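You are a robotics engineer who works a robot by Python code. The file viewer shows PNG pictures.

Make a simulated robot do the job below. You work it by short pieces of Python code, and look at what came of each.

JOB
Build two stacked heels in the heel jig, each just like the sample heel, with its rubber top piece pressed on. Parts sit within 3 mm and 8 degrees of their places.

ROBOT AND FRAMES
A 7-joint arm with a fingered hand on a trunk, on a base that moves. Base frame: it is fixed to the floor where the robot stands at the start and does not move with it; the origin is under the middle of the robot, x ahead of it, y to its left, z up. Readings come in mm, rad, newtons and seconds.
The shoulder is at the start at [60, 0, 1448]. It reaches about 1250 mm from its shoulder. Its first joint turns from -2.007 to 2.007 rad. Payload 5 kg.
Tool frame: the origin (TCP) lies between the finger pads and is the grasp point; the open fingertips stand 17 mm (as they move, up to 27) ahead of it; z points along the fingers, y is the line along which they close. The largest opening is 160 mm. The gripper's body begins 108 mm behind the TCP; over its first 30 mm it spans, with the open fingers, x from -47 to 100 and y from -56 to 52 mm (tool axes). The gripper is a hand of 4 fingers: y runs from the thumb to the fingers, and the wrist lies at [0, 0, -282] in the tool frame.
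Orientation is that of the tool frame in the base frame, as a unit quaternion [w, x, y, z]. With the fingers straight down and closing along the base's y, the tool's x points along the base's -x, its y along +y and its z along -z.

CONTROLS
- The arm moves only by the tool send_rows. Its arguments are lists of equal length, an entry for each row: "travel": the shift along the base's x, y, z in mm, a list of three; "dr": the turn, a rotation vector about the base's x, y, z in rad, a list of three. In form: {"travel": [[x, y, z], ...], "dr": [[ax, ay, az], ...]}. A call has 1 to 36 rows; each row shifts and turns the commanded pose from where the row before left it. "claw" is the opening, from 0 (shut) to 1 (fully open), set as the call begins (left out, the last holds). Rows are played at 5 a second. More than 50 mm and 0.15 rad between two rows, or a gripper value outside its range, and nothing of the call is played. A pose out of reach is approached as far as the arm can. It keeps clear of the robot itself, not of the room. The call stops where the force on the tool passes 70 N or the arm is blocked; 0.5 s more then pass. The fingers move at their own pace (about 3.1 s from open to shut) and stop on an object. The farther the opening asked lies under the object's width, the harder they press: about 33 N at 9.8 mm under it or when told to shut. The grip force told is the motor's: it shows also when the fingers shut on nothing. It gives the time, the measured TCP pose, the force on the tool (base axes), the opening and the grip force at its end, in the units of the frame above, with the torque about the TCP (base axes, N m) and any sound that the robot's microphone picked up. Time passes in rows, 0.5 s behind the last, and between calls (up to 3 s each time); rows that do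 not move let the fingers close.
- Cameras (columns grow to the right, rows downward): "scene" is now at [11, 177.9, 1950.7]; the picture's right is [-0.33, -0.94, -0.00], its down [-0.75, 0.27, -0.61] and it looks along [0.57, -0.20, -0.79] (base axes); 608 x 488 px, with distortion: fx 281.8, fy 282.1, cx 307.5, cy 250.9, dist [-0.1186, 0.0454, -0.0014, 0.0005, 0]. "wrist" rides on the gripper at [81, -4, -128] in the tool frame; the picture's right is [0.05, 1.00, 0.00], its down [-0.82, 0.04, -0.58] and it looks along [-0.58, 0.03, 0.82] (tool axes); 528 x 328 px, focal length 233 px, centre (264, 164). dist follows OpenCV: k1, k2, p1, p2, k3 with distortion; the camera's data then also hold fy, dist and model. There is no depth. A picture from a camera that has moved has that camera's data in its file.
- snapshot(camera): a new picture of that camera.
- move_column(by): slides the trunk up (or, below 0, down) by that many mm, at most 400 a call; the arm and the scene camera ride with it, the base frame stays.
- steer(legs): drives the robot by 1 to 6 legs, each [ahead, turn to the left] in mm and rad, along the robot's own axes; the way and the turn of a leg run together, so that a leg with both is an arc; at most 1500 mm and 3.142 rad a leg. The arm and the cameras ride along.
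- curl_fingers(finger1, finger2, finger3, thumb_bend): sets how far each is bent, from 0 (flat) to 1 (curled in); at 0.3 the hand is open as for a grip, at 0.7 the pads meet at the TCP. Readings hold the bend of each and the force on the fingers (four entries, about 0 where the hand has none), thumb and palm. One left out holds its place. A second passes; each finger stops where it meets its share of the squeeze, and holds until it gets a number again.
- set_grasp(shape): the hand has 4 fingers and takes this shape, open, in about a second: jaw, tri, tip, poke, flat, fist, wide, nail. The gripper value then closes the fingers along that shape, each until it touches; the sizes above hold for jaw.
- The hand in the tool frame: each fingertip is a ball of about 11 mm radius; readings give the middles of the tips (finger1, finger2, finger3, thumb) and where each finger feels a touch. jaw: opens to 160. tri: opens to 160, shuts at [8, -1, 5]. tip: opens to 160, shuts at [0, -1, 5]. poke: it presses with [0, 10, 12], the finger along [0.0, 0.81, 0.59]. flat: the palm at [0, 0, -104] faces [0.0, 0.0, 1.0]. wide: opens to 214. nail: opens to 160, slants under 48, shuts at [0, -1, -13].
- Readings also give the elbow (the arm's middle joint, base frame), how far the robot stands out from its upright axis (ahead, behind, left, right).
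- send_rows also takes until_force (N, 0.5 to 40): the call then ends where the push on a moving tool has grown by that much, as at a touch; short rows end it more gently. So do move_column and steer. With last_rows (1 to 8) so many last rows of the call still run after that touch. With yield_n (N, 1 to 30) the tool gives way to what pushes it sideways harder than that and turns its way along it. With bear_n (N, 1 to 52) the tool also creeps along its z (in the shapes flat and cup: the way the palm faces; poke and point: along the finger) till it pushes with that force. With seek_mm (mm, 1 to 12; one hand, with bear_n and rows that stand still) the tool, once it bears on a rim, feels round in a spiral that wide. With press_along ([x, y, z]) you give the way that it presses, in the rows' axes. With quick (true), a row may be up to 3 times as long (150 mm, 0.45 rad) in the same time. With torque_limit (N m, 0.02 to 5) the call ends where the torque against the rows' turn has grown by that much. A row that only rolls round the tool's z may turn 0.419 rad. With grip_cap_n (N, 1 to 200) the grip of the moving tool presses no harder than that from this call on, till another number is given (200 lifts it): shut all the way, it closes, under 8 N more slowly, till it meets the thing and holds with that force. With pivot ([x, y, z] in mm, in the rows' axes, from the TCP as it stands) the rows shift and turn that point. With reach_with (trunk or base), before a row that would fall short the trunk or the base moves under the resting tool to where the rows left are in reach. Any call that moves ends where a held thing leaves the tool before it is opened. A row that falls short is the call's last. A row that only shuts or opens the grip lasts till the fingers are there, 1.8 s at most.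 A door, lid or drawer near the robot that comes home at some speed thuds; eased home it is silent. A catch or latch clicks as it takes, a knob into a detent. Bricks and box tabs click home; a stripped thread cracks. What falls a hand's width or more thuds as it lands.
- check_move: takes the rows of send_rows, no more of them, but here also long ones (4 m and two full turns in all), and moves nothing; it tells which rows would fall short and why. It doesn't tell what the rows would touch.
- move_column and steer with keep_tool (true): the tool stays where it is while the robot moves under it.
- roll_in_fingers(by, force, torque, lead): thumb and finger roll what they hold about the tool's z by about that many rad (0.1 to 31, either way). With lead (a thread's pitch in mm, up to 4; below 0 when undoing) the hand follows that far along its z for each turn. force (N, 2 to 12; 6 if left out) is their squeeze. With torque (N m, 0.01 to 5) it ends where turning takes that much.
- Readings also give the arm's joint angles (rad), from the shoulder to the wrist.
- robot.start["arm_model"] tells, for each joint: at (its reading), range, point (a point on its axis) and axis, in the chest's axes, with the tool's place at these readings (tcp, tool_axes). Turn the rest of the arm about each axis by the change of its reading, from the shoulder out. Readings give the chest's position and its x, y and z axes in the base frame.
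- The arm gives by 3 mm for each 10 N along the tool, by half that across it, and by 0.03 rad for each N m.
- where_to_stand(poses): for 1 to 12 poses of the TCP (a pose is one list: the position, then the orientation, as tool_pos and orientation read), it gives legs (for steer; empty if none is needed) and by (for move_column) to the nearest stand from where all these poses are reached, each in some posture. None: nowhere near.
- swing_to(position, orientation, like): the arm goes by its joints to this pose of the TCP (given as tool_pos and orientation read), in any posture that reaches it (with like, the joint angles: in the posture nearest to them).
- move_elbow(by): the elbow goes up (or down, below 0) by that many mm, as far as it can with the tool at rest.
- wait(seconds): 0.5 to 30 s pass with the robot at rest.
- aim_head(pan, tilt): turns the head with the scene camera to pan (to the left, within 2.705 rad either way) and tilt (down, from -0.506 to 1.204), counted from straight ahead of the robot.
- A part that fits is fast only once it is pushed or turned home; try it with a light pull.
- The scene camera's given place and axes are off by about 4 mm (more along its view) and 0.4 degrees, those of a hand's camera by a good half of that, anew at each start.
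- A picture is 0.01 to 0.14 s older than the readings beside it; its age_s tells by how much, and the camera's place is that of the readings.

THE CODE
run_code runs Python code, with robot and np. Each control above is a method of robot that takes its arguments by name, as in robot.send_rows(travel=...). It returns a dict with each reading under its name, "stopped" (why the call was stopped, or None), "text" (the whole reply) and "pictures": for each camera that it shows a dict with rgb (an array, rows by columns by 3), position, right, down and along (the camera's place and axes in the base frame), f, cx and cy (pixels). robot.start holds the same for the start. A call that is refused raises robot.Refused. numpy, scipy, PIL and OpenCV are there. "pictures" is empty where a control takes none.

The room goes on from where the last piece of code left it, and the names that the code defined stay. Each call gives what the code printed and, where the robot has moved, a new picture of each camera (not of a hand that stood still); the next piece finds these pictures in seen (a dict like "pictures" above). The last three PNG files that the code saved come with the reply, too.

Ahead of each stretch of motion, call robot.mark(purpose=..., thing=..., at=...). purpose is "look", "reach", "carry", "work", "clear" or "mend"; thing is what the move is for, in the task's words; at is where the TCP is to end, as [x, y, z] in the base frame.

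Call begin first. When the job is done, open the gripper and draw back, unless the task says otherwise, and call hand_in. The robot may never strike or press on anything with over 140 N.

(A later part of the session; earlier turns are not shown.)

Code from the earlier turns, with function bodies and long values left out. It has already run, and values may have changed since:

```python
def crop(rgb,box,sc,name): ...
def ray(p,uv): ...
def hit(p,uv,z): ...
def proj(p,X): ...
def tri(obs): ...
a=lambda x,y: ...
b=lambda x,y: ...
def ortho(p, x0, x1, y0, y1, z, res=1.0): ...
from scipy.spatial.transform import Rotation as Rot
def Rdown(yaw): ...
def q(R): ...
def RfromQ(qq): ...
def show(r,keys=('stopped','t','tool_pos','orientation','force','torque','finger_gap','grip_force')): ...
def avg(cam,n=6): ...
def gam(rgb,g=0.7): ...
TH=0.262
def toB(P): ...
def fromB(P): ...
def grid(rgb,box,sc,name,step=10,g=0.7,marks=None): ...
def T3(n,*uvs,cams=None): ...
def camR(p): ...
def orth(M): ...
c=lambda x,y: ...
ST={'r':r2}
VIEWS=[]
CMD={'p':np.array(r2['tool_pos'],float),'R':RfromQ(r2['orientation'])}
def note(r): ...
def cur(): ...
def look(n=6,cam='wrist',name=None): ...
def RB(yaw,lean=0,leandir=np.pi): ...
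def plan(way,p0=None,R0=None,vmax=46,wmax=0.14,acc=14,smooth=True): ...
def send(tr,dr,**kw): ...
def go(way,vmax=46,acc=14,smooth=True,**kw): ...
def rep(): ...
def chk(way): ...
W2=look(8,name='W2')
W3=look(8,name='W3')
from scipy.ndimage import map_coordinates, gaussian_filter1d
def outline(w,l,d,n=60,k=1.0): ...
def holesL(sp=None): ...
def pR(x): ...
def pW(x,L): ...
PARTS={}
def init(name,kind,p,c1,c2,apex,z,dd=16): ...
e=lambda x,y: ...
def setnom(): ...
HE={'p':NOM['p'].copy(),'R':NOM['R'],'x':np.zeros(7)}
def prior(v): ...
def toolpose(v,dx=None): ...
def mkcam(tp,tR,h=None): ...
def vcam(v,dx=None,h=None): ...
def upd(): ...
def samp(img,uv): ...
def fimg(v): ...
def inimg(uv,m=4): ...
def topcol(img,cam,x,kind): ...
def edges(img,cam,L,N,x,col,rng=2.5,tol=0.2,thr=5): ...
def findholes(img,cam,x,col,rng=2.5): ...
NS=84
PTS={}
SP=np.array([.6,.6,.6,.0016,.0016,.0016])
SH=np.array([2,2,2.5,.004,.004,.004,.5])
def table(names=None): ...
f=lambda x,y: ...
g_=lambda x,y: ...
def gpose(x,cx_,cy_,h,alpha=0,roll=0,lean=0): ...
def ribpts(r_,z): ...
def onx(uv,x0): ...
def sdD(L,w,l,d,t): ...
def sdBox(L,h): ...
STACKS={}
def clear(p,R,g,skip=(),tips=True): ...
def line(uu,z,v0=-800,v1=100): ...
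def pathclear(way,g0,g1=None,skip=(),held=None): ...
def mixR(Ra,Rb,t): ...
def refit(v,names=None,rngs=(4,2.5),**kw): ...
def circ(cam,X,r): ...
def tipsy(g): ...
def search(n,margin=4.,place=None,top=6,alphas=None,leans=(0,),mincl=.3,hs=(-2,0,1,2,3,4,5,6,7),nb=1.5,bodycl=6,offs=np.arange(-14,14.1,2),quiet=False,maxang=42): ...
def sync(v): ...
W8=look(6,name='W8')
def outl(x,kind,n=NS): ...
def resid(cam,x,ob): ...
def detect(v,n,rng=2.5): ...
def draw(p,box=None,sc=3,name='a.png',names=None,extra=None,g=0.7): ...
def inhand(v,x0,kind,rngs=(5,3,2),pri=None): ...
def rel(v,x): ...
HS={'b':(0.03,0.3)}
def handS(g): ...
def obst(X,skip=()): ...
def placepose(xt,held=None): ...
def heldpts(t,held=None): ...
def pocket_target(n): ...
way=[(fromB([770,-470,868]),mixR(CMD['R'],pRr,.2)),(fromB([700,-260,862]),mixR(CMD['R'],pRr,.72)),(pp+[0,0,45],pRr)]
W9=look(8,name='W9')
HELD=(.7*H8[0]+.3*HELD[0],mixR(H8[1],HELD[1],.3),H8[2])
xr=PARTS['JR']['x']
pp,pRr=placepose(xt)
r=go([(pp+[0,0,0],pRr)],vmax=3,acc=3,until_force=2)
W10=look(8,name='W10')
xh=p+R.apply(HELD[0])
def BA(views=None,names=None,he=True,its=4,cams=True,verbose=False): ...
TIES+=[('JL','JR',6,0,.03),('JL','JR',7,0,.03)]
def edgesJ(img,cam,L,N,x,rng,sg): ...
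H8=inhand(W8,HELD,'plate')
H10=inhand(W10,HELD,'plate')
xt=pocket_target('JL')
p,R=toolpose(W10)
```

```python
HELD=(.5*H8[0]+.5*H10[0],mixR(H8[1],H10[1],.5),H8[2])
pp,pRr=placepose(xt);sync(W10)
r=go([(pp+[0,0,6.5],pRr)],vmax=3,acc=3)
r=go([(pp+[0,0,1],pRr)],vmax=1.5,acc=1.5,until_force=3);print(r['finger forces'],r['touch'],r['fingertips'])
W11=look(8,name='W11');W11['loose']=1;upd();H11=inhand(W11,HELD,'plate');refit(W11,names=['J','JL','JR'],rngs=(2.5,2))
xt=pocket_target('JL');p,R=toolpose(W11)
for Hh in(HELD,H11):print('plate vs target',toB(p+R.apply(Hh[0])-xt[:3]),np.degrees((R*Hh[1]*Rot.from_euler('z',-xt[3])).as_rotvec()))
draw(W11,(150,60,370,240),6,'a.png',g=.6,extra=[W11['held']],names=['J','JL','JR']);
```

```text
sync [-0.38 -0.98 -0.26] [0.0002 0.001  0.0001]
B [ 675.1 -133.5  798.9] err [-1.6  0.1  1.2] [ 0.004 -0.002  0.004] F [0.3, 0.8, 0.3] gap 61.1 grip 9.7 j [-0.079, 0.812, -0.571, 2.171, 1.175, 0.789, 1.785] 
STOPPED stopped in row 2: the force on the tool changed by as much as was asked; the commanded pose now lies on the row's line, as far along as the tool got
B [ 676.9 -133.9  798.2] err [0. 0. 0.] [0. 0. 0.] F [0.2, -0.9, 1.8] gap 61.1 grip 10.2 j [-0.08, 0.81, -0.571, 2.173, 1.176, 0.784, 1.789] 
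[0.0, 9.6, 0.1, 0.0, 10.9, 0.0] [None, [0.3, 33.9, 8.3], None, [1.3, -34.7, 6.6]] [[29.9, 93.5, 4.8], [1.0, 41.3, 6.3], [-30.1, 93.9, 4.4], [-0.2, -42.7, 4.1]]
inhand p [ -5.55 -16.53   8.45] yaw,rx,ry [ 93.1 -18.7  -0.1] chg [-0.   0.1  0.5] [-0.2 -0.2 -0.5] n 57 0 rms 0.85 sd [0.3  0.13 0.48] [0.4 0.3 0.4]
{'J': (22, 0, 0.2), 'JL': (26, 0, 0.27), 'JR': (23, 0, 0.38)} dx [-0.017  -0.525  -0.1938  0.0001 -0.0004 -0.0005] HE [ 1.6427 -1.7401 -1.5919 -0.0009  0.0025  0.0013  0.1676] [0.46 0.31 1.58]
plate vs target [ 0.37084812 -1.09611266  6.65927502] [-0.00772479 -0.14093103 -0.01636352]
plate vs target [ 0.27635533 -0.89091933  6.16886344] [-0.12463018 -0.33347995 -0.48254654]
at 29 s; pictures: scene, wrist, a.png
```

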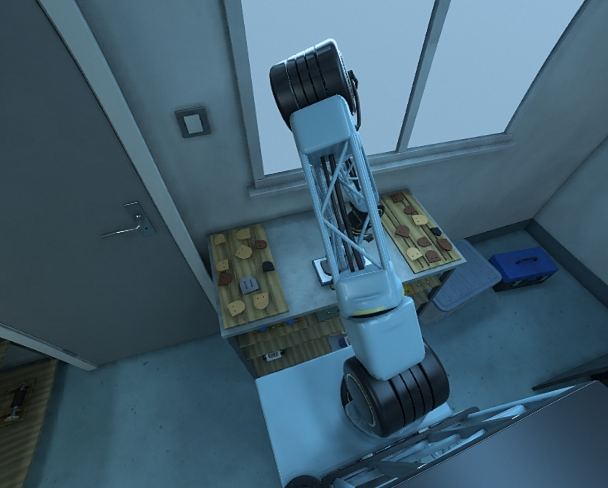

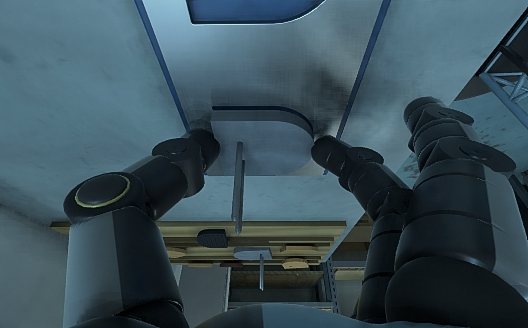

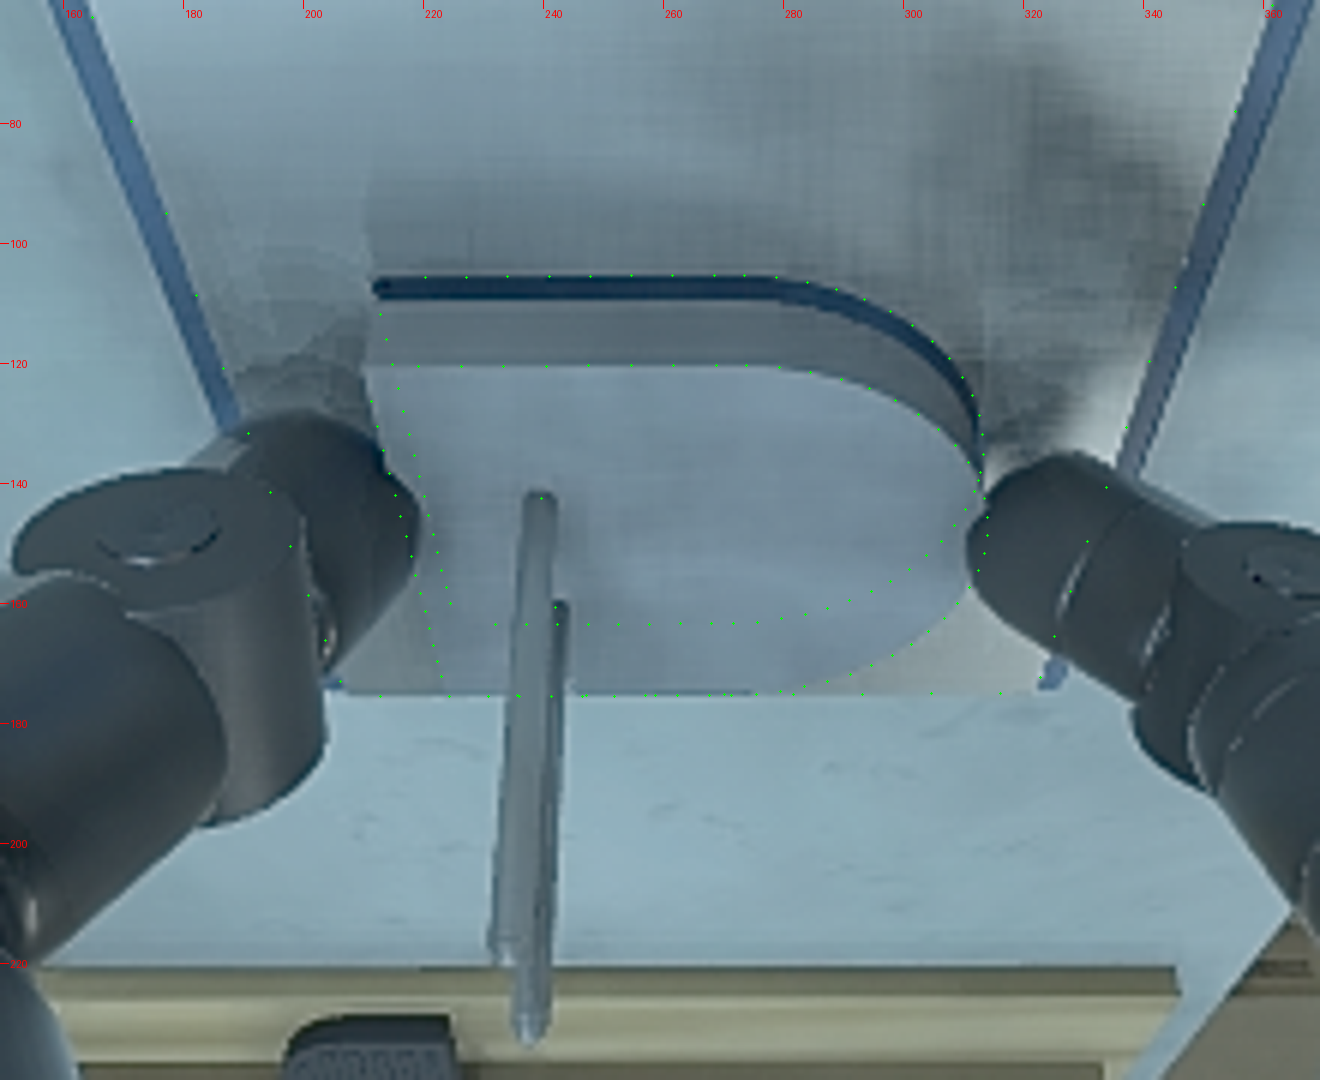

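```python
r=send([fromB([-.2,.9,.5])],[[0,0,0]]);rep()
W12=look(8,name='W12');upd();H12=inhand(W12,HELD,'plate');refit(W12,names=['J','JL','JR'],rngs=(2.5,2))
xt=pocket_target('JL');p,R=toolpose(W12)
for Hh in(HELD,H12):print('plate vs target',toB(p+R.apply(Hh[0])-xt[:3]),np.degrees((R*Hh[1]*Rot.from_euler('z',-xt[3])).as_rotvec()))
```

```text
B [ 676.5 -133.1  799.4] err [-0.2 -0.1  0.7] [0. 0. 0.] F [-0.8, 0.7, -0.3] gap 61.1 grip 9.8 j [-0.084, 0.808, -0.572, 2.176, 1.175, 0.784, 1.792] 
inhand p [ -5.49 -16.47   8.11] yaw,rx,ry [ 93.3 -18.8  -0. ] chg [0.  0.2 0.2] [-0.3 -0.1 -0.3] n 57 0 rms 0.73 sd [0.29 0.12 0.47] [0.4 0.2 0.4]
{'J': (21, 0, 0.13), 'JL': (28, 0, 0.48), 'JR': (21, 0, 0.33)} dx [-0.0885 -0.295   0.2189 -0.     -0.0002 -0.0001] HE [ 1.6404 -1.7119 -1.686  -0.0008  0.0025  0.0013  0.1735] [0.45 0.3  1.56]
plate vs target [-0.25454427  0.3956864   7.45664932] [-0.0049706  -0.05214874 -0.05495831]
plate vs target [-0.4200961   0.44044574  7.27084287] [-0.2521258  -0.19840669 -0.37233822]
at 30 s; pictures: scene, wrist
```

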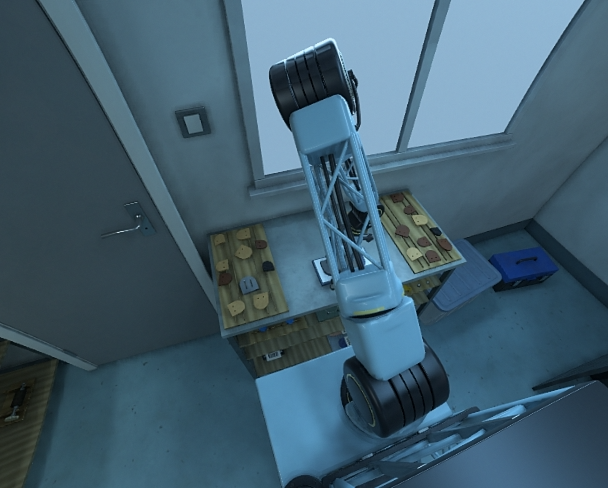

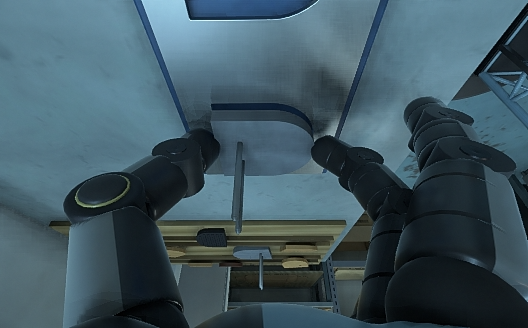

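```python
robot.mark(purpose="clear",thing="heel plate in the left pocket",at=(CMD['p']+[0,0,70]).tolist())
r=send([fromB([.2,-.3,-.6]),[0,0,0],[0,0,0]],np.zeros((3,3)),claw=76/160);rep();print(r['fingertips'],r['bend'],r['finger forces']);print(r['text'][-200:])
W13=look(8,name='W13');upd()
PARTS['PL']=dict(kind='plate',x=np.r_[xt,0,0,59.7,66.7,16],on=True,pri={6:(59.7,.05),7:(66.7,.05),8:(16,.01)})
refit(W13,names=['J','JR','PL'],rngs=(4,2.5,2));table(['PL','JL']);print(toB(xt[:3]))
draw(W13,(150,60,370,240),6,'a.png',g=.6,names=['J','PL','JL']);
```

```text
B [ 676.2 -133.3  798.5] err [-0.7 -0.   0.4] [0. 0. 0.] F [-0.8, -0.2, -0.7] gap 75.5 grip 0.0 j [-0.084, 0.81, -0.571, 2.175, 1.175, 0.784, 1.792] 
[[30.5, 124.6, -13.8], [0.1, 48.3, 6.0], [-30.1, 125.6, -15.2], [-0.9, -49.9, 3.7]] [0.01, 0.51, 0.01, 0.51] [0.1, 0.0, 0.0, 0.0, 0.0, 0.0]
59]
stands out: [632.0, 310.0, 350.0, 350.0]
chest position: [138.2, 18.2, 1149.7]
chest axes: [[0.9665, 0.2568, -0.0001], [-0.2568, 0.9665, 0.0], [0.0001, 0.0001, 1.0]]
head pan, tilt: [-0.34, 0.918]
{'J': (21, 0, 0.31), 'JR': (21, 0, 0.32), 'PL': (79, 0, 0.53)} dx [-0.1073  0.2925 -0.2067  0.0001  0.0002 -0.0006] HE [ 1.6302 -1.7056 -1.6577 -0.0008  0.0025  0.0014  0.1767] [0.45 0.29 1.55]
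PL   [ 693.6 -128.5  787.3] yaw -2.3 tilt rx,ry [-4.   1.4] wld [59.7 66.7 16. ] sd [1.61 0.05] [0.2 0.3]
JL   [ 694.8 -127.3  778.6] yaw -1.7 tilt rx,ry [0. 0.] wld [61.6 68.7 16. ] sd [1.66 0.18] [0.1 0.1]
[ 693.81802444 -127.24529465  785.54179015]
at 31 s; pictures: scene, wrist, a.png
```

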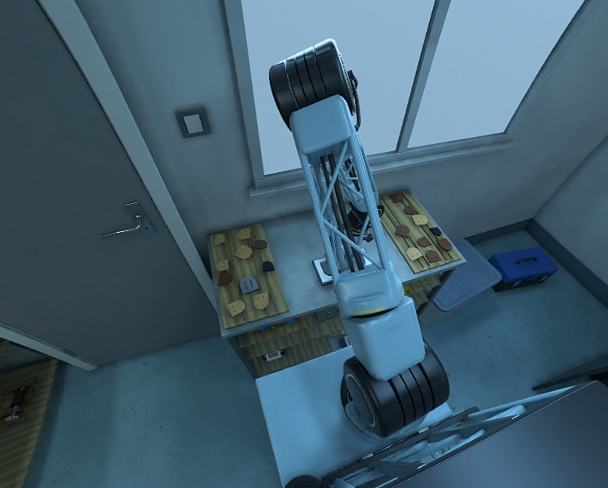

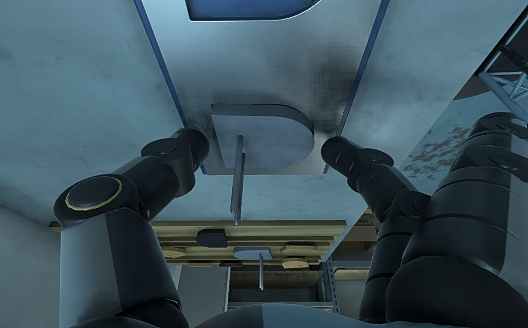

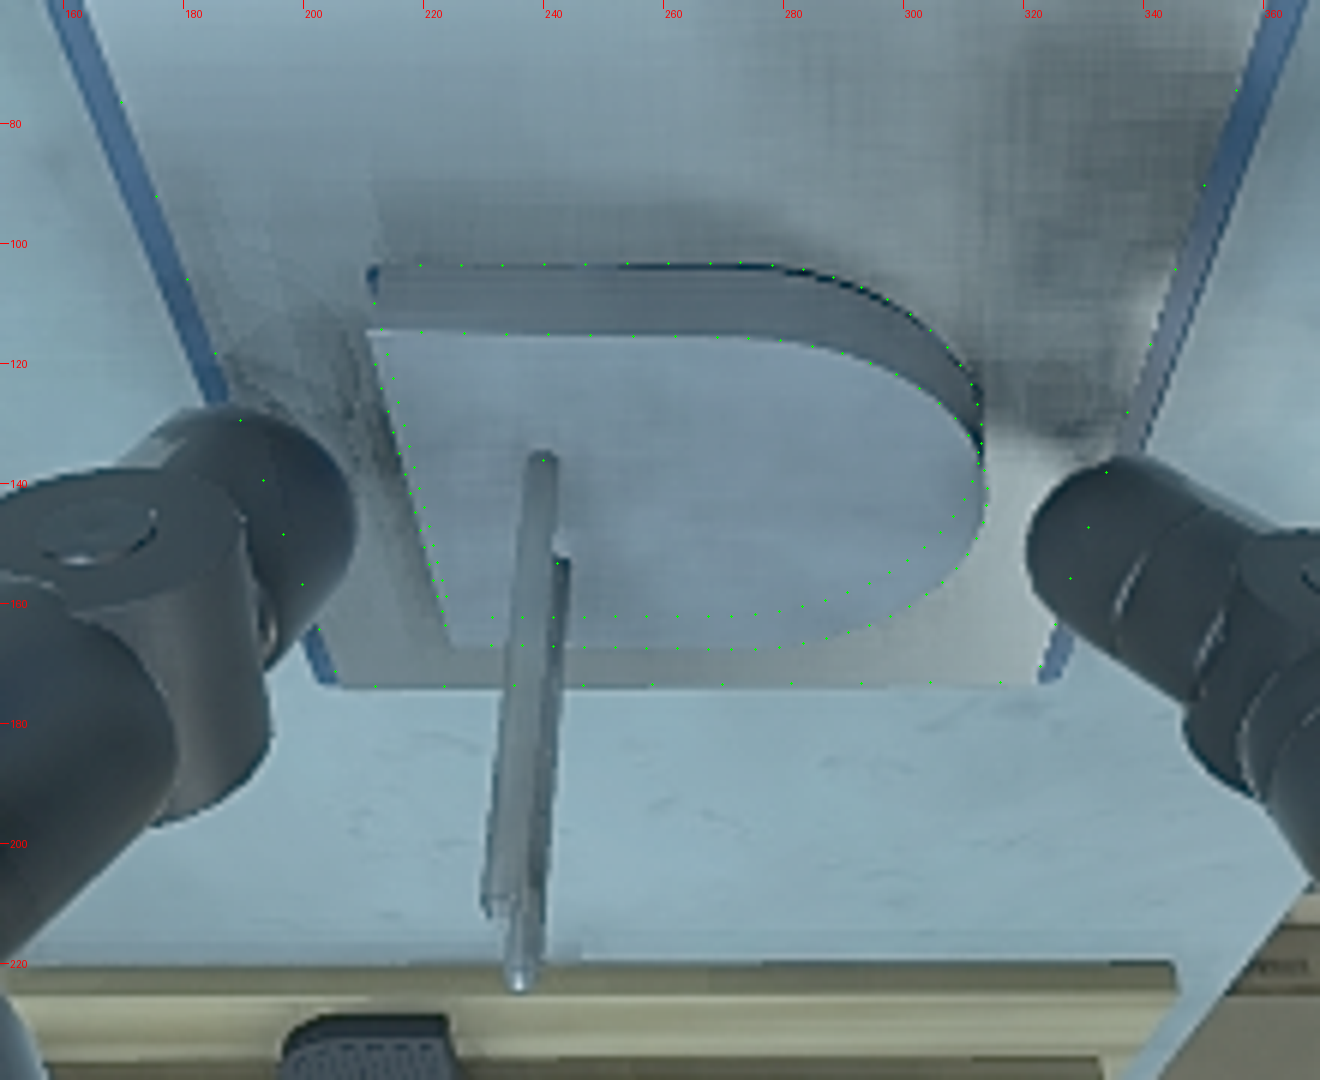

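```python
robot.mark(purpose="mend",thing="heel plate on the pocket's rim",at=(CMD['p']+fromB([0,1.3,0])).tolist())
r=send([[0,0,0]]*2,np.zeros((2,3)),claw=56/160,grip_cap_n=5);rep();print(r['fingertips'],r['bend'],r['finger forces'],r['t'])
r=send([fromB([0,.7,0])]*2,np.zeros((2,3)));rep();print(r['fingertips'],r['bend'],r['finger forces'],r['t'])
W14=look(8,name='W14');upd()
PARTS['PL_old']=dict(PARTS['PL'],on=False);W13['obs']['PL_old']=W13['obs'].pop('PL');PARTS['PL']=dict(PARTS['PL'],x=PARTS['PL']['x'].copy())
refit(W14,names=['J','JR','PL'],rngs=(4,2.5,2));table(['PL','JL']);print(toB(xt[:3]))
draw(W14,(150,60,370,240),6,'a.png',g=.6,names=['J','PL','JL']);
```

```text
STOPPED stopped in row 2: the held thing left the tool; the commanded pose is now the measured one
B [ 676.2 -133.3  798.8] err [0. 0. 0.] [0. 0. 0.] F [-0.3, 0.1, 0.3] gap 55.7 grip 0.1 j [-0.084, 0.808, -0.571, 2.175, 1.175, 0.784, 1.792] 
[[30.5, 124.6, -13.8], [-0.5, 39.4, 7.2], [-30.1, 125.6, -15.2], [0.0, -40.5, 4.1]] [0.03, 0.55, 0.01, 0.56] [0.1, 0.0, 0.0, 0.0, 0.6, 0.0] 33.2
B [ 675.6 -131.4  798.5] err [-0.6  0.5 -0.3] [0. 0. 0.] F [-0.2, 0.3, 0.9] gap 56.9 grip 0.0 j [-0.084, 0.806, -0.571, 2.178, 1.178, 0.782, 1.792] 
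[[29.6, 124.5, -15.4], [-0.5, 38.3, 5.4], [-30.1, 125.6, -15.2], [0.0, -40.5, 4.1]] [0.02, 0.56, 0.01, 0.56] [0.0, 0.1, 0.1, 0.0, 0.2, 0.1] 34.0
{'J': (20, 0, 0.29), 'JR': (20, 0, 0.37), 'PL': (58, 0, 1.05)} dx [ 0.0655  0.1877 -0.32    0.0002 -0.0002  0.0002] HE [ 1.6255 -1.7127 -1.6489 -0.0008  0.0025  0.0014  0.175 ] [0.45 0.29 1.55]
PL   [ 693.9 -127.8  784.9] yaw -2.3 tilt rx,ry [0.4 0.3] wld [59.7 66.7 16. ] sd [1.62 0.05] [0.3 0.3]
JL   [ 694.8 -127.4  778.7] yaw -1.7 tilt rx,ry [0. 0.] wld [61.6 68.7 16. ] sd [1.64 0.18] [0.1 0.1]
[ 693.81802444 -127.24529465  785.54179015]
at 34 s; pictures: scene, wrist, a.png
```

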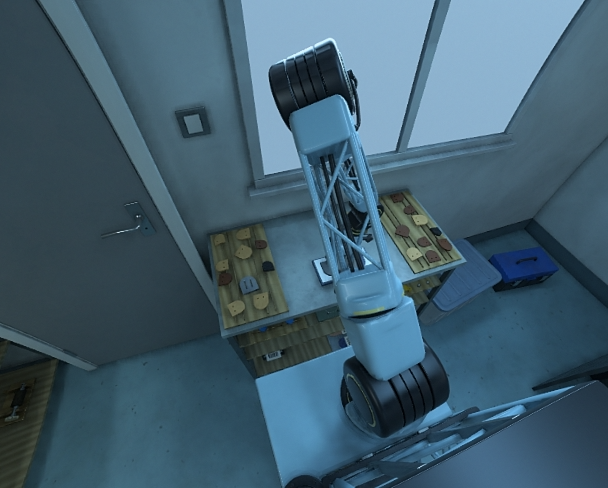

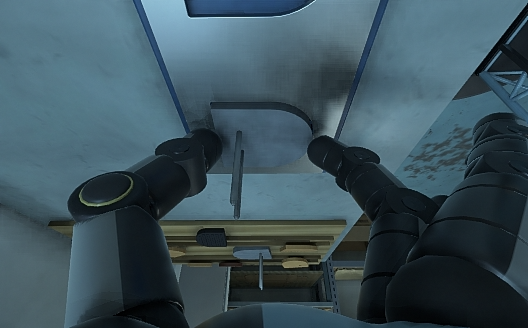

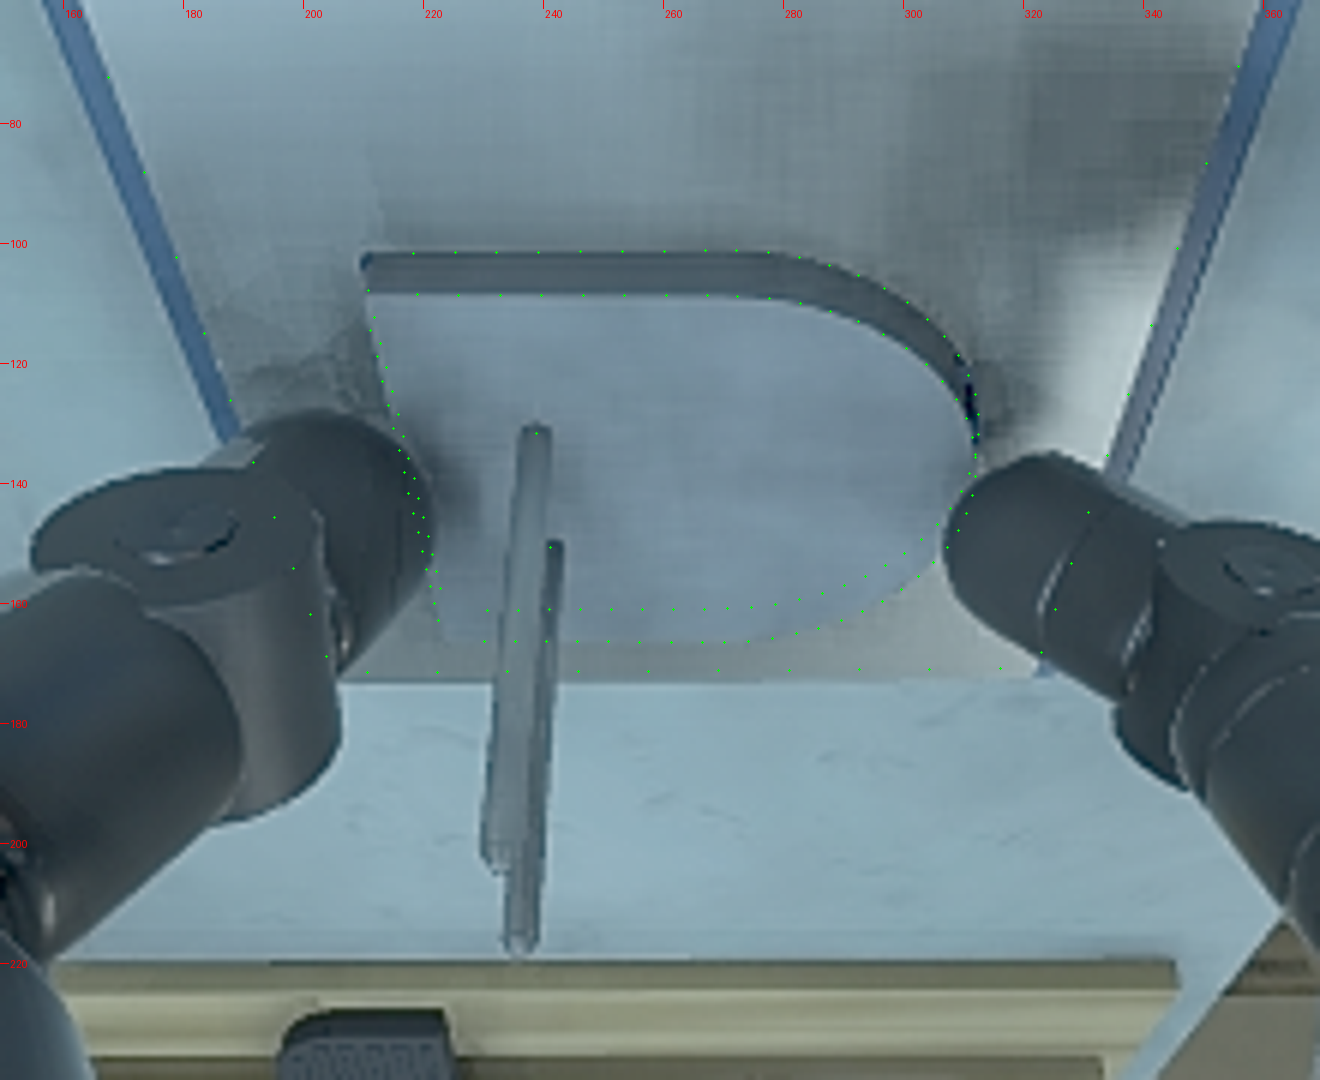

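```python
EXTRA=2.3;HS['b']=(0.03,0.22)
PARTS['Rp']['on']=False
_obst2=obst
def obst(X,skip=()): return _obst2(X-[0,0,EXTRA],tuple(skip)+('PL','PR'))
STACKS['SL']=[PARTS['PL']['x'].copy(),0]
def yawB(R): return np.arctan2(*(-R.apply([1,0,0]))[1::-1])-TH
SHO=np.array([196.,33.6])
def j7est(p,R):
    w=p+R.apply([0,0,-282]);az=-(np.arctan2(w[1]-SHO[1],w[0]-SHO[0])-TH)
    return (-np.pi+az-yawB(R)+np.pi)%(2*np.pi)-np.pi,az
def route(p1,R1,up=35,zt=880,fr=(.03,.28,.8),ft=(.25,.8),bend=(0,0),p0=None,R0=None):
    p0=CMD['p'] if p0 is None else p0;R0=CMD['R'] if R0 is None else R0
    (ja,aa),(jb,ab)=j7est(p0,R0),j7est(p1,R1);dy=-(jb-ja)+(ab-aa)
    Rres=Rot.from_euler('z',-dy)*R1*R0.inv();rv=Rres.as_rotvec()
    Rt=lambda t:Rot.from_euler('z',dy*t)*Rot.from_rotvec(rv*t)*R0
    way=[]
    if up:way.append((p0+[0,0,up],Rt(fr[0])))
    for t,f_ in zip(ft,fr[1:]):
        p=p0+(p1-p0)*t+fromB([bend[0],bend[1],0]);p[2]=zt;way.append((p,Rt(f_)))
    way.append((p1,R1));print('j7',round(ja,2),'->',round(jb,2),'turn',round(np.degrees(dy)))
    return way
def seat(sn,t=6.):
    x,h=STACKS[sn];return np.r_[x[:2],x[2]+h+t,x[3],0,0]
G=search('Rt2',margin=4,place=seat('SL'),leans=(0,),bodycl=2)
for g in G:print(round(g['al']),j7est(g['p'],g['R'])[0].round(2))
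```

```text
{'n': 'Rt2', 'gap': 63.9, 'ang': 9.2, 'al': 270.0, 'of': 0.0, 'h': [1.0, 2.0], 'cg': 1.1, 'cn': 28.0, 'cb': (7.0, 'board'), 'lean': 0, 'sc': 11.6, 'margin': 4, 'yawB': 169.5, 'cp': (11.2, 'jig')}
{'n': 'Rt2', 'gap': 64.9, 'ang': 17.8, 'al': 75.0, 'of': 0.0, 'h': [1.0, 3.0], 'cg': 2.2, 'cn': 24.1, 'cb': (2.5, 'rib'), 'lean': 0, 'sc': 19.0, 'margin': 4, 'yawB': -25.5, 'cp': (12.3, 'jig')}
{'n': 'Rt2', 'gap': 65.1, 'ang': 19.6, 'al': 285.0, 'of': 0.0, 'h': [1.0, 2.0], 'cg': 1.1, 'cn': 20.8, 'cb': (7.0, 'board'), 'lean': 0, 'sc': 21.7, 'margin': 4, 'yawB': -175.5, 'cp': (11.2, 'jig')}
{'n': 'Rt2', 'gap': 66.1, 'ang': 24.8, 'al': 250.0, 'of': 0.0, 'h': [1.0, 2.0], 'cg': 1.1, 'cn': 18.4, 'cb': (6.9, 'board'), 'lean': 0, 'sc': 27.7, 'margin': 4, 'yawB': 149.5, 'cp': (11.2, 'jig')}
270 0.96
75 -1.91
285 0.7
250 1.31
at 34 s; pictures: none, as the robot has not moved
```

```python
HE['mu']=np.zeros(7);HE['mu'][2]=HE['x'][2];SH[2]=.03
table(['Rb1','Rb2','Rb4','Rt2'])
ZB=PARTS['Rb2']['x'][2]-6;ZR=PARTS['Rt2']['x'][2]-6
g=G[0];sync(W14)
way=route(g['p']+[0,0,45],g['R'],up=45,zt=880)
pc=pathclear(way[:],76);print(pc)
if min(v[0] for k,v in pc if k not in('jig','board','SL'))>5:
    robot.mark(purpose="clear",thing="heel plate in the left pocket",at=way[0][0].tolist())
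    r=send([[0,0,1]],[[0,0,0]],claw=78/160)
    robot.mark(purpose="reach",thing="largest tan lift",at=g['p'].tolist())
    r=go(way);print(r['fingertips'])
    W=look(8,name='preRt2');refit(W,rngs=(4,2.5));table(['Rt2']);draw(W,None,2.6,'a.png');
```

```text
Rb1  [ 583.3 -533.6  775.4] yaw 175.2 tilt rx,ry [-1.1  0.3] wld [51.4 55.8 15.5] sd [1.66 0.34] [0.9 0.6]
Rb2  [ 669.  -550.6  775.3] yaw -88.1 tilt rx,ry [0.2 0.7] wld [46.7 51.4 16. ] sd [1.64 0.21] [0.6 0.8]
Rb4  [ 738.2 -477.8  782.6] yaw 136.8 tilt rx,ry [0.1 0.1] wld [55.5 61.6 15.9] sd [1.59 0.14] [0.2 0.2]
Rt2  [ 780.  -580.7  782.6] yaw 79.5 tilt rx,ry [-0.1  0.1] wld [57.9 64.1 16. ] sd [1.59 0.1 ] [0.1 0.2]
sync [-0.02 -0.03  0.02] [ 0.0001 -0.001   0.0004]
j7 2.07 -> 0.96 turn 85
[('jig', (0.6, 0.0)), ('SL', (5.2, 0.0)), ('board', (11.2, 0.0)), ('Rt2', (35.7, 1.0))]
B [ 776.  -598.9  832.5] err [-0.9 -1.5 -1.9] [-0.003  0.004 -0.001] F [-0.8, 0.5, -0.7] gap 77.4 grip 0.0 j [0.501, 1.054, -0.492, 1.297, 0.524, 0.911, 0.656] 
[[30.3, 124.4, -15.7], [0.1, 49.8, 6.4], [-30.1, 125.6, -15.2], [-0.1, -50.6, 4.7]]
{'Rb1': (84, 2, 0.68), 'Rt1': (77, 2, 1.09), 'Rb2': (84, 2, 0.49), 'Rb3': (84, 2, 0.35), 'Rb4': (33, 0, 0.8), 'Rr': (84, 0, 1.6), 'Rb5': (56, 1, 0.28), 'Rt2': (52, 1, 0.57), 'JR': (15, 0, 0.24)} dx [-0.3728  0.0442 -0.6127  0.0004  0.0006 -0.0001] HE [ 1.6396 -1.5044 -1.6495 -0.0002  0.0023  0.0012  0.0827] [0.35 0.23 0.03]
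Rt2  [ 780.1 -580.9  782.6] yaw 79.6 tilt rx,ry [-0.1  0.1] wld [57.9 64.2 16. ] sd [0.31 0.09] [0.1 0.1]
at 38 s; pictures: scene, wrist, a.png
```

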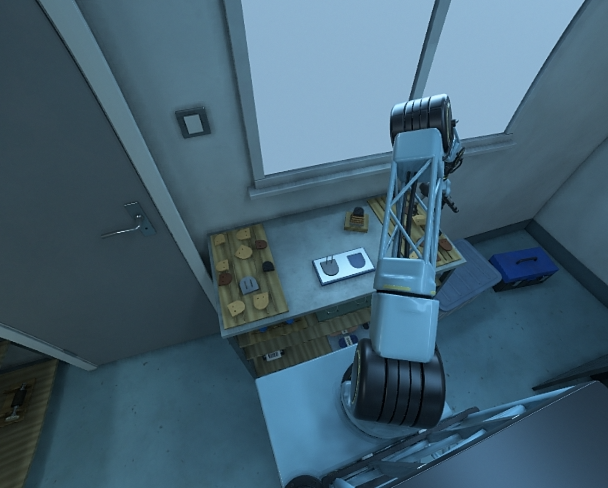

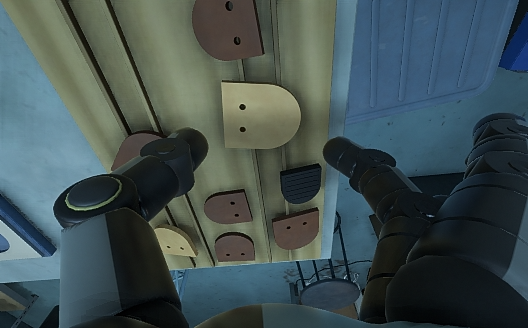

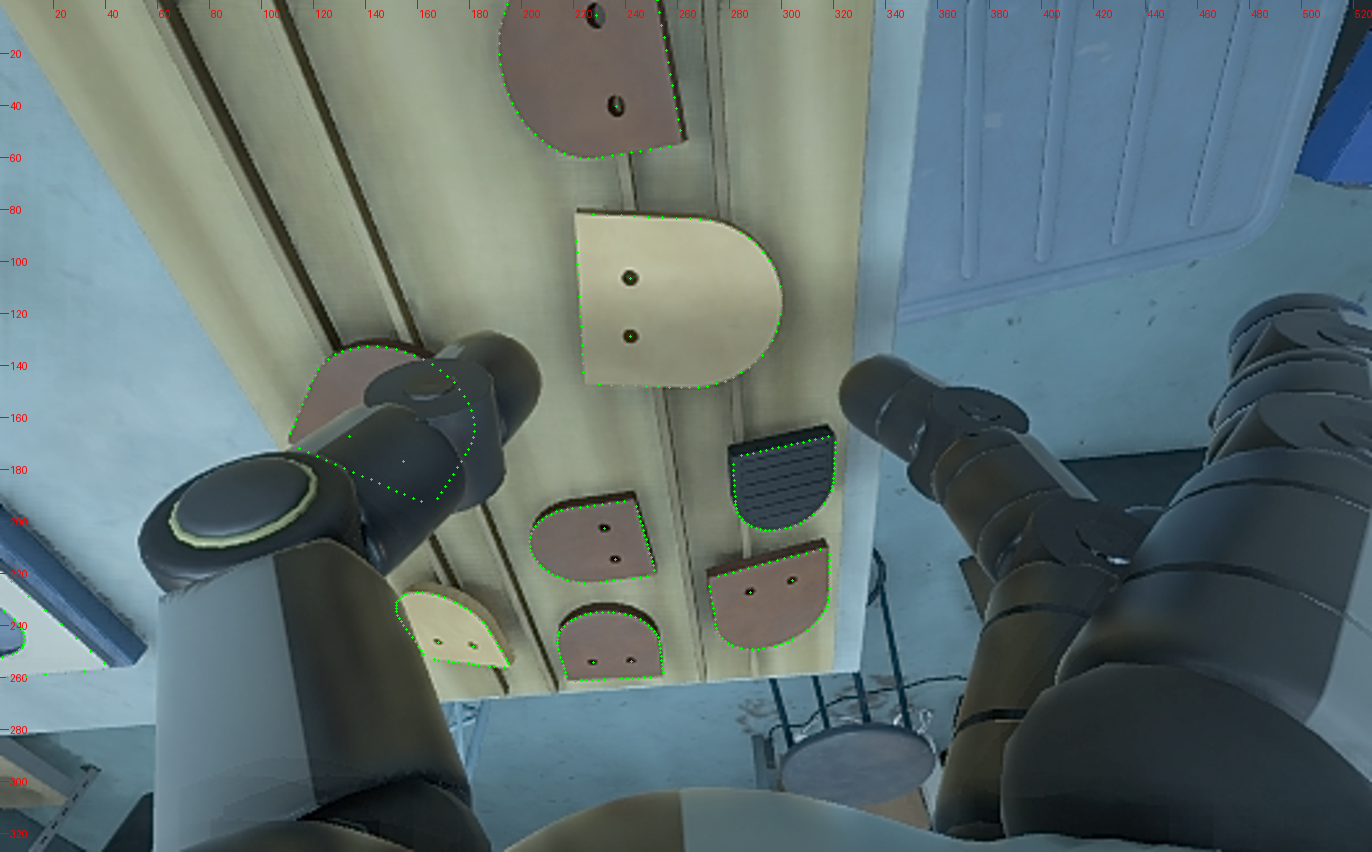

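```python
def sync(v,k=1.):
    p,R=toolpose(v);d=p-CMD['p'];rv=(R*CMD['R'].inv()).as_rotvec();print('true-cmd',toB(d).round(2),rv.round(4))
    CMD['p']=CMD['p']+k*d;CMD['R']=Rot.from_rotvec(rv*k)*CMD['R']
def fin(r=None):
    r=r or ST['r'];print(' tips',r['fingertips'],'ff',r['finger forces'],'bend',r['bend'],'touch',r.get('touch'),'t',r['t'])
def descend(g,dz=0,uf=3):
    return go([(g['p']+[0,0,16+dz],g['R']),(g['p']+[0,0,dz],g['R'])],claw=(g['gap']+2*g['margin'])/160,until_force=uf,vmax=12,acc=6)
def pinch(g,f=8,under=10):
    r=send([[0,0,0]]*2,np.zeros((2,3)),claw=(g['gap']-under)/160,grip_cap_n=f);rep();fin();return r
G=search('Rt2',margin=4,place=seat('SL'),alphas=[270],bodycl=2);g=G[0]
sync(W,.6)
r=descend(g);fin()
r=pinch(g)
Wg=look(6,name='gripRt2');upd();PARTS['Rt2']['on']=False
refit(Wg,rngs=(3,2));HELD=inhand(Wg,rel(Wg,PARTS['Rt2']['x']),'tan');sync(Wg,0)
draw(Wg,(120,60,500,240),3.6,'a.png',g=.5,extra=[Wg['held']]);
```

```text
{'n': 'Rt2', 'gap': 64.0, 'ang': 9.2, 'al': 270.0, 'of': 0.0, 'h': [1.0, 2.0], 'cg': 0.4, 'cn': 28.1, 'cb': (6.4, 'board'), 'lean': 0, 'sc': 12.9, 'margin': 4, 'yawB': 169.6, 'cp': (11.3, 'jig')}
true-cmd [-0.9  -0.76 -1.55] [-0.0028  0.0048 -0.0016]
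B [ 778.3 -595.8  789. ] err [ 1.4  1.8 -0.5] [-0.003  0.002 -0.002] F [0.0, 0.2, 0.0] gap 71.7 grip 0.0 j [0.503, 1.108, -0.482, 1.288, 0.555, 0.867, 0.642] 
 tips [[30.3, 124.4, -15.7], [0.2, 45.4, 5.7], [-30.0, 123.1, -13.5], [0.1, -49.2, 3.7]] ff [0.0, 0.1, 0.1, 0.0, 0.1, 0.0] bend [0.01, 0.52, 0.02, 0.52] touch None t 40.2
B [ 778.2 -596.   789.3] err [ 1.2  1.7 -0.2] [-0.003 -0.002  0.   ] F [-1.1, -0.9, 0.7] gap 59.0 grip 8.0 j [0.503, 1.108, -0.482, 1.288, 0.555, 0.866, 0.642] 
 tips [[30.2, 110.5, -2.6], [-0.4, 40.0, 5.6], [-29.2, 108.2, -2.4], [-0.5, -41.8, 3.3]] ff [0.1, 6.8, 0.0, 0.1, 6.9, 0.1] bend [0.14, 0.56, 0.16, 0.55] touch [None, [0.0, 32.4, 7.8], None, [0.7, -32.4, 7.2]] t 41.7
{'Rb1': (84, 2, 0.6), 'Rb2': (84, 2, 0.4), 'Rb3': (84, 2, 0.45), 'Rr': (83, 0, 1.6), 'Rb5': (59, 2, 0.46)} dx [-0.1965  0.2736 -0.1421  0.0005  0.0011 -0.0004] HE [ 1.632  -1.5021 -1.6496 -0.0001  0.0021  0.0013  0.049 ] [0.33 0.22 0.03]
inhand p [ -0.87 -15.66   6.05] yaw,rx,ry [90.7 -0.1 -1.2] chg [ 0.1 -0.8 -0.4] [-0.  -0.4  0.7] n 40 2 rms 0.29 sd [0.22 0.08 0.4 ] [0.3 0.5 0.4]
true-cmd [ 1.34  1.99 -0.01] [-0.0022  0.0006 -0.0012]
at 42 s; pictures: scene, wrist, a.png
```

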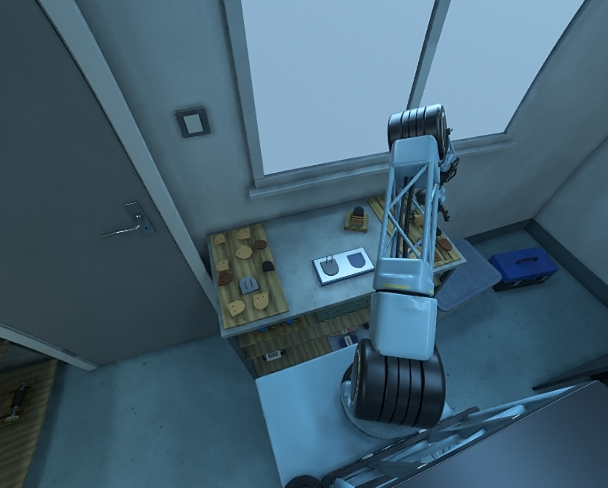

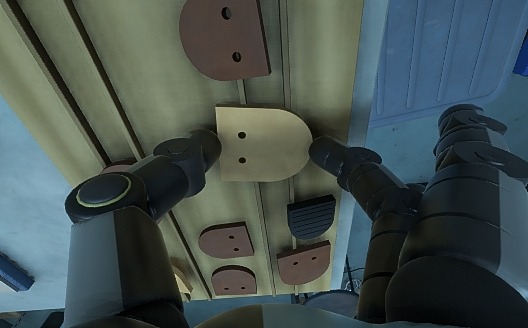

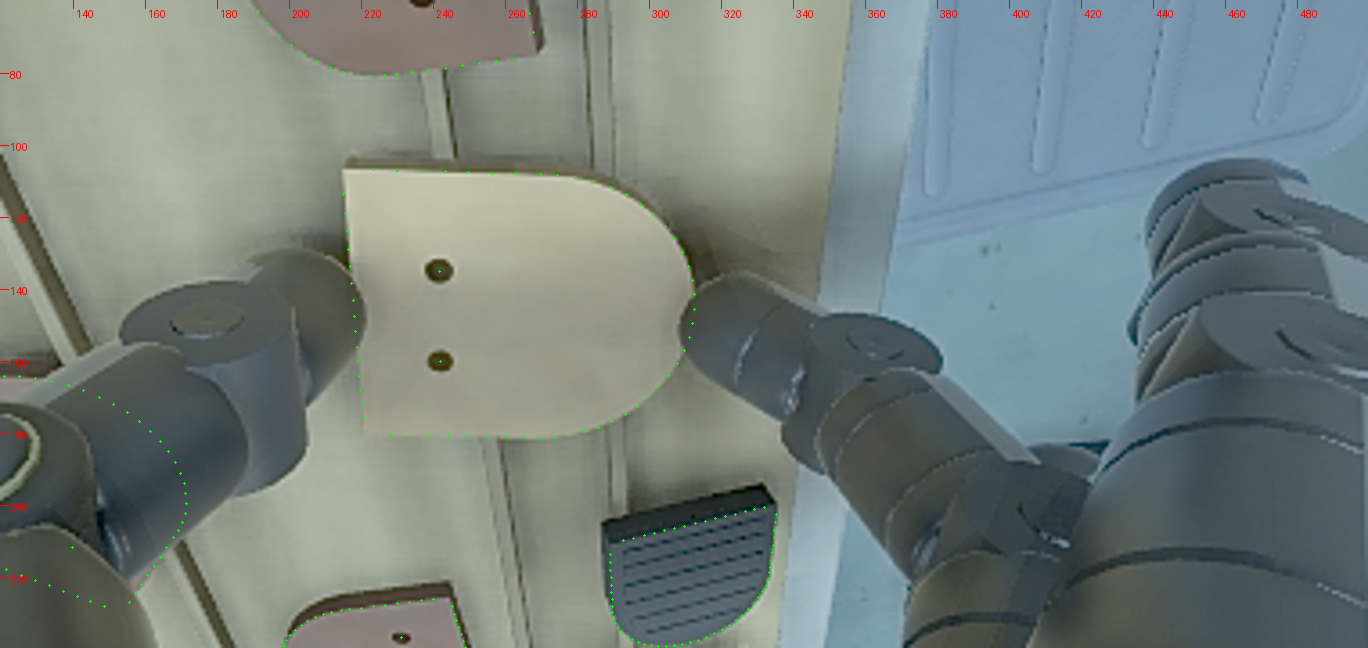

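```python
PIN=53.
def route(p1,R1,up=35,zt=880,fr=(.03,.28,.8),ft=(.25,.8),bend=(0,0),down=22,p0=None,R0=None,upd_=(0,0)):
    p0=CMD['p'] if p0 is None else p0;R0=CMD['R'] if R0 is None else R0
    (ja,aa),(jb,ab)=j7est(p0,R0),j7est(p1,R1);dy=-(jb-ja)+(ab-aa)
    Rres=Rot.from_euler('z',-dy)*R1*R0.inv();rv=Rres.as_rotvec()
    Rt=lambda t:Rot.from_euler('z',dy*t)*Rot.from_rotvec(rv*t)*R0
    way=[]
    if up:way.append((p0+fromB([upd_[0],upd_[1],up]),Rt(fr[0])))
    for t,f_ in zip(ft,fr[1:]):
        p=p0+(p1-p0)*t+fromB([bend[0],bend[1],0]);p[2]=zt;way.append((p,Rt(f_)))
    if down:way.append((p1+[0,0,down],R1))
    way.append((p1,R1));print('j7',round(ja,2),'->',round(jb,2),'turn',round(np.degrees(dy)))
    return way
PARTS['PL']['pri'].update({4:(0,.001),5:(0,.001)});BA(views=[W14],names=['PL'],he=False,cams=False);STACKS['SL'][0]=PARTS['PL']['x'].copy();table(['PL'])
def over(sn,dz,t=6.):
    x=STACKS[sn][0];return np.r_[x[:2],x[2]+PIN+t+dz,x[3]]
def offs(v,xt,held=None):
    held=held or HELD;p,R=toolpose(v);d=toB(p+R.apply(held[0])-xt[:3]);a_=np.degrees((Rot.from_euler('z',-xt[3])*R*held[1]).as_rotvec())
    print('part vs target',d.round(2),'rot(part axes)',a_.round(2));return d,a_
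def carry(sn,dz=6,t=6.,skip=(),**kw):
    pp,pRr=placepose(over(sn,dz,t));kw.setdefault('zt',max(880,pp[2]+27))
    way=route(pp,pRr,**kw);pc=pathclear(way,ST['r']['finger_gap']+5,held=heldpts(t),skip=skip);print(pc,len(plan(way)[0]))
    return way,pc
way,pc=carry('SL')
robot.mark(purpose="carry",thing="largest tan lift onto the pins of the left heel",at=placepose(seat('SL'))[0].tolist())
r=go(way);fin()
W=look(8,name='thr1');upd();HELD=inhand(W,HELD,'tan');refit(W,names=['J','JR','JL','PL'],rngs=(4,2));table(['PL']);offs(W,over('SL',0));sync(W,0)
def pins(v,sn):
    x=STACKS[sn][0];return proj(v['cam'],pW(x,np.array([[0,y,z] for y in(-10,10) for z in np.linspace(STACKS[sn][1],PIN,12)])))
draw(W,(120,0,400,220),4.8,'a.png',g=.6,extra=[W['held'],pins(W,'SL')],names=['J','PL','JR']);
```

```text
PL   [ 693.8 -128.4  785.5] yaw -2.7 tilt rx,ry [0. 0.] wld [59.7 66.7 16. ] sd [0.26 0.05] [0.1 0.1]
j7 0.96 -> 1.85 turn -83
[('rib', (0.0, 0.0)), ('board', (0.5, 0.0)), ('SL', (14.5, 1.0)), ('Rb5', (16.0, 0.0))] 15
B [ 678.5 -127.2  856.5] err [ 0.2  1.1 -0.4] [-0.005  0.005  0.004] F [0.0, 0.4, 0.2] gap 59.0 grip 7.9 j [-0.457, 0.723, -0.803, 2.231, 0.949, 0.616, 2.124] 
 tips [[30.1, 94.6, 3.7], [-0.2, 39.2, 5.8], [-29.3, 98.0, 3.5], [-0.5, -41.8, 3.3]] ff [0.1, 6.3, 0.0, 0.0, 6.6, 0.0] bend [0.27, 0.56, 0.24, 0.55] touch [None, [-0.4, 32.2, 8.7], None, [0.4, -31.8, 6.4]] t 45.2
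inhand p [ -0.67 -15.71   6.06] yaw,rx,ry [90.2 -0.5 -1.9] chg [ 0.2 -0.   0. ] [-0.3 -0.7 -0.5] n 57 2 rms 0.52 sd [0.32 0.08 0.58] [0.4 0.4 0.5]
{'J': (29, 0, 0.24), 'JR': (16, 0, 0.33), 'JL': (18, 0, 0.35), 'PL': (41, 0, 0.77)} dx [ 0.781  -0.3622 -0.1345 -0.0001 -0.0005  0.    ] HE [ 1.6517 -1.5168 -1.6494  0.      0.0023  0.0011  0.0569] [0.33 0.21 0.03]
PL   [ 693.7 -127.7  784.8] yaw -2.6 tilt rx,ry [0. 0.] wld [59.7 66.7 16. ] sd [0.33 0.05] [0.1 0.1]
part vs target [1.57 0.55 5.86] rot(part axes) [-0.55 -0.45 -0.23]
true-cmd [ 1.56  0.7  -0.06] [-0.0046  0.0039  0.0048]
at 45 s; pictures: scene, wrist, a.png
```

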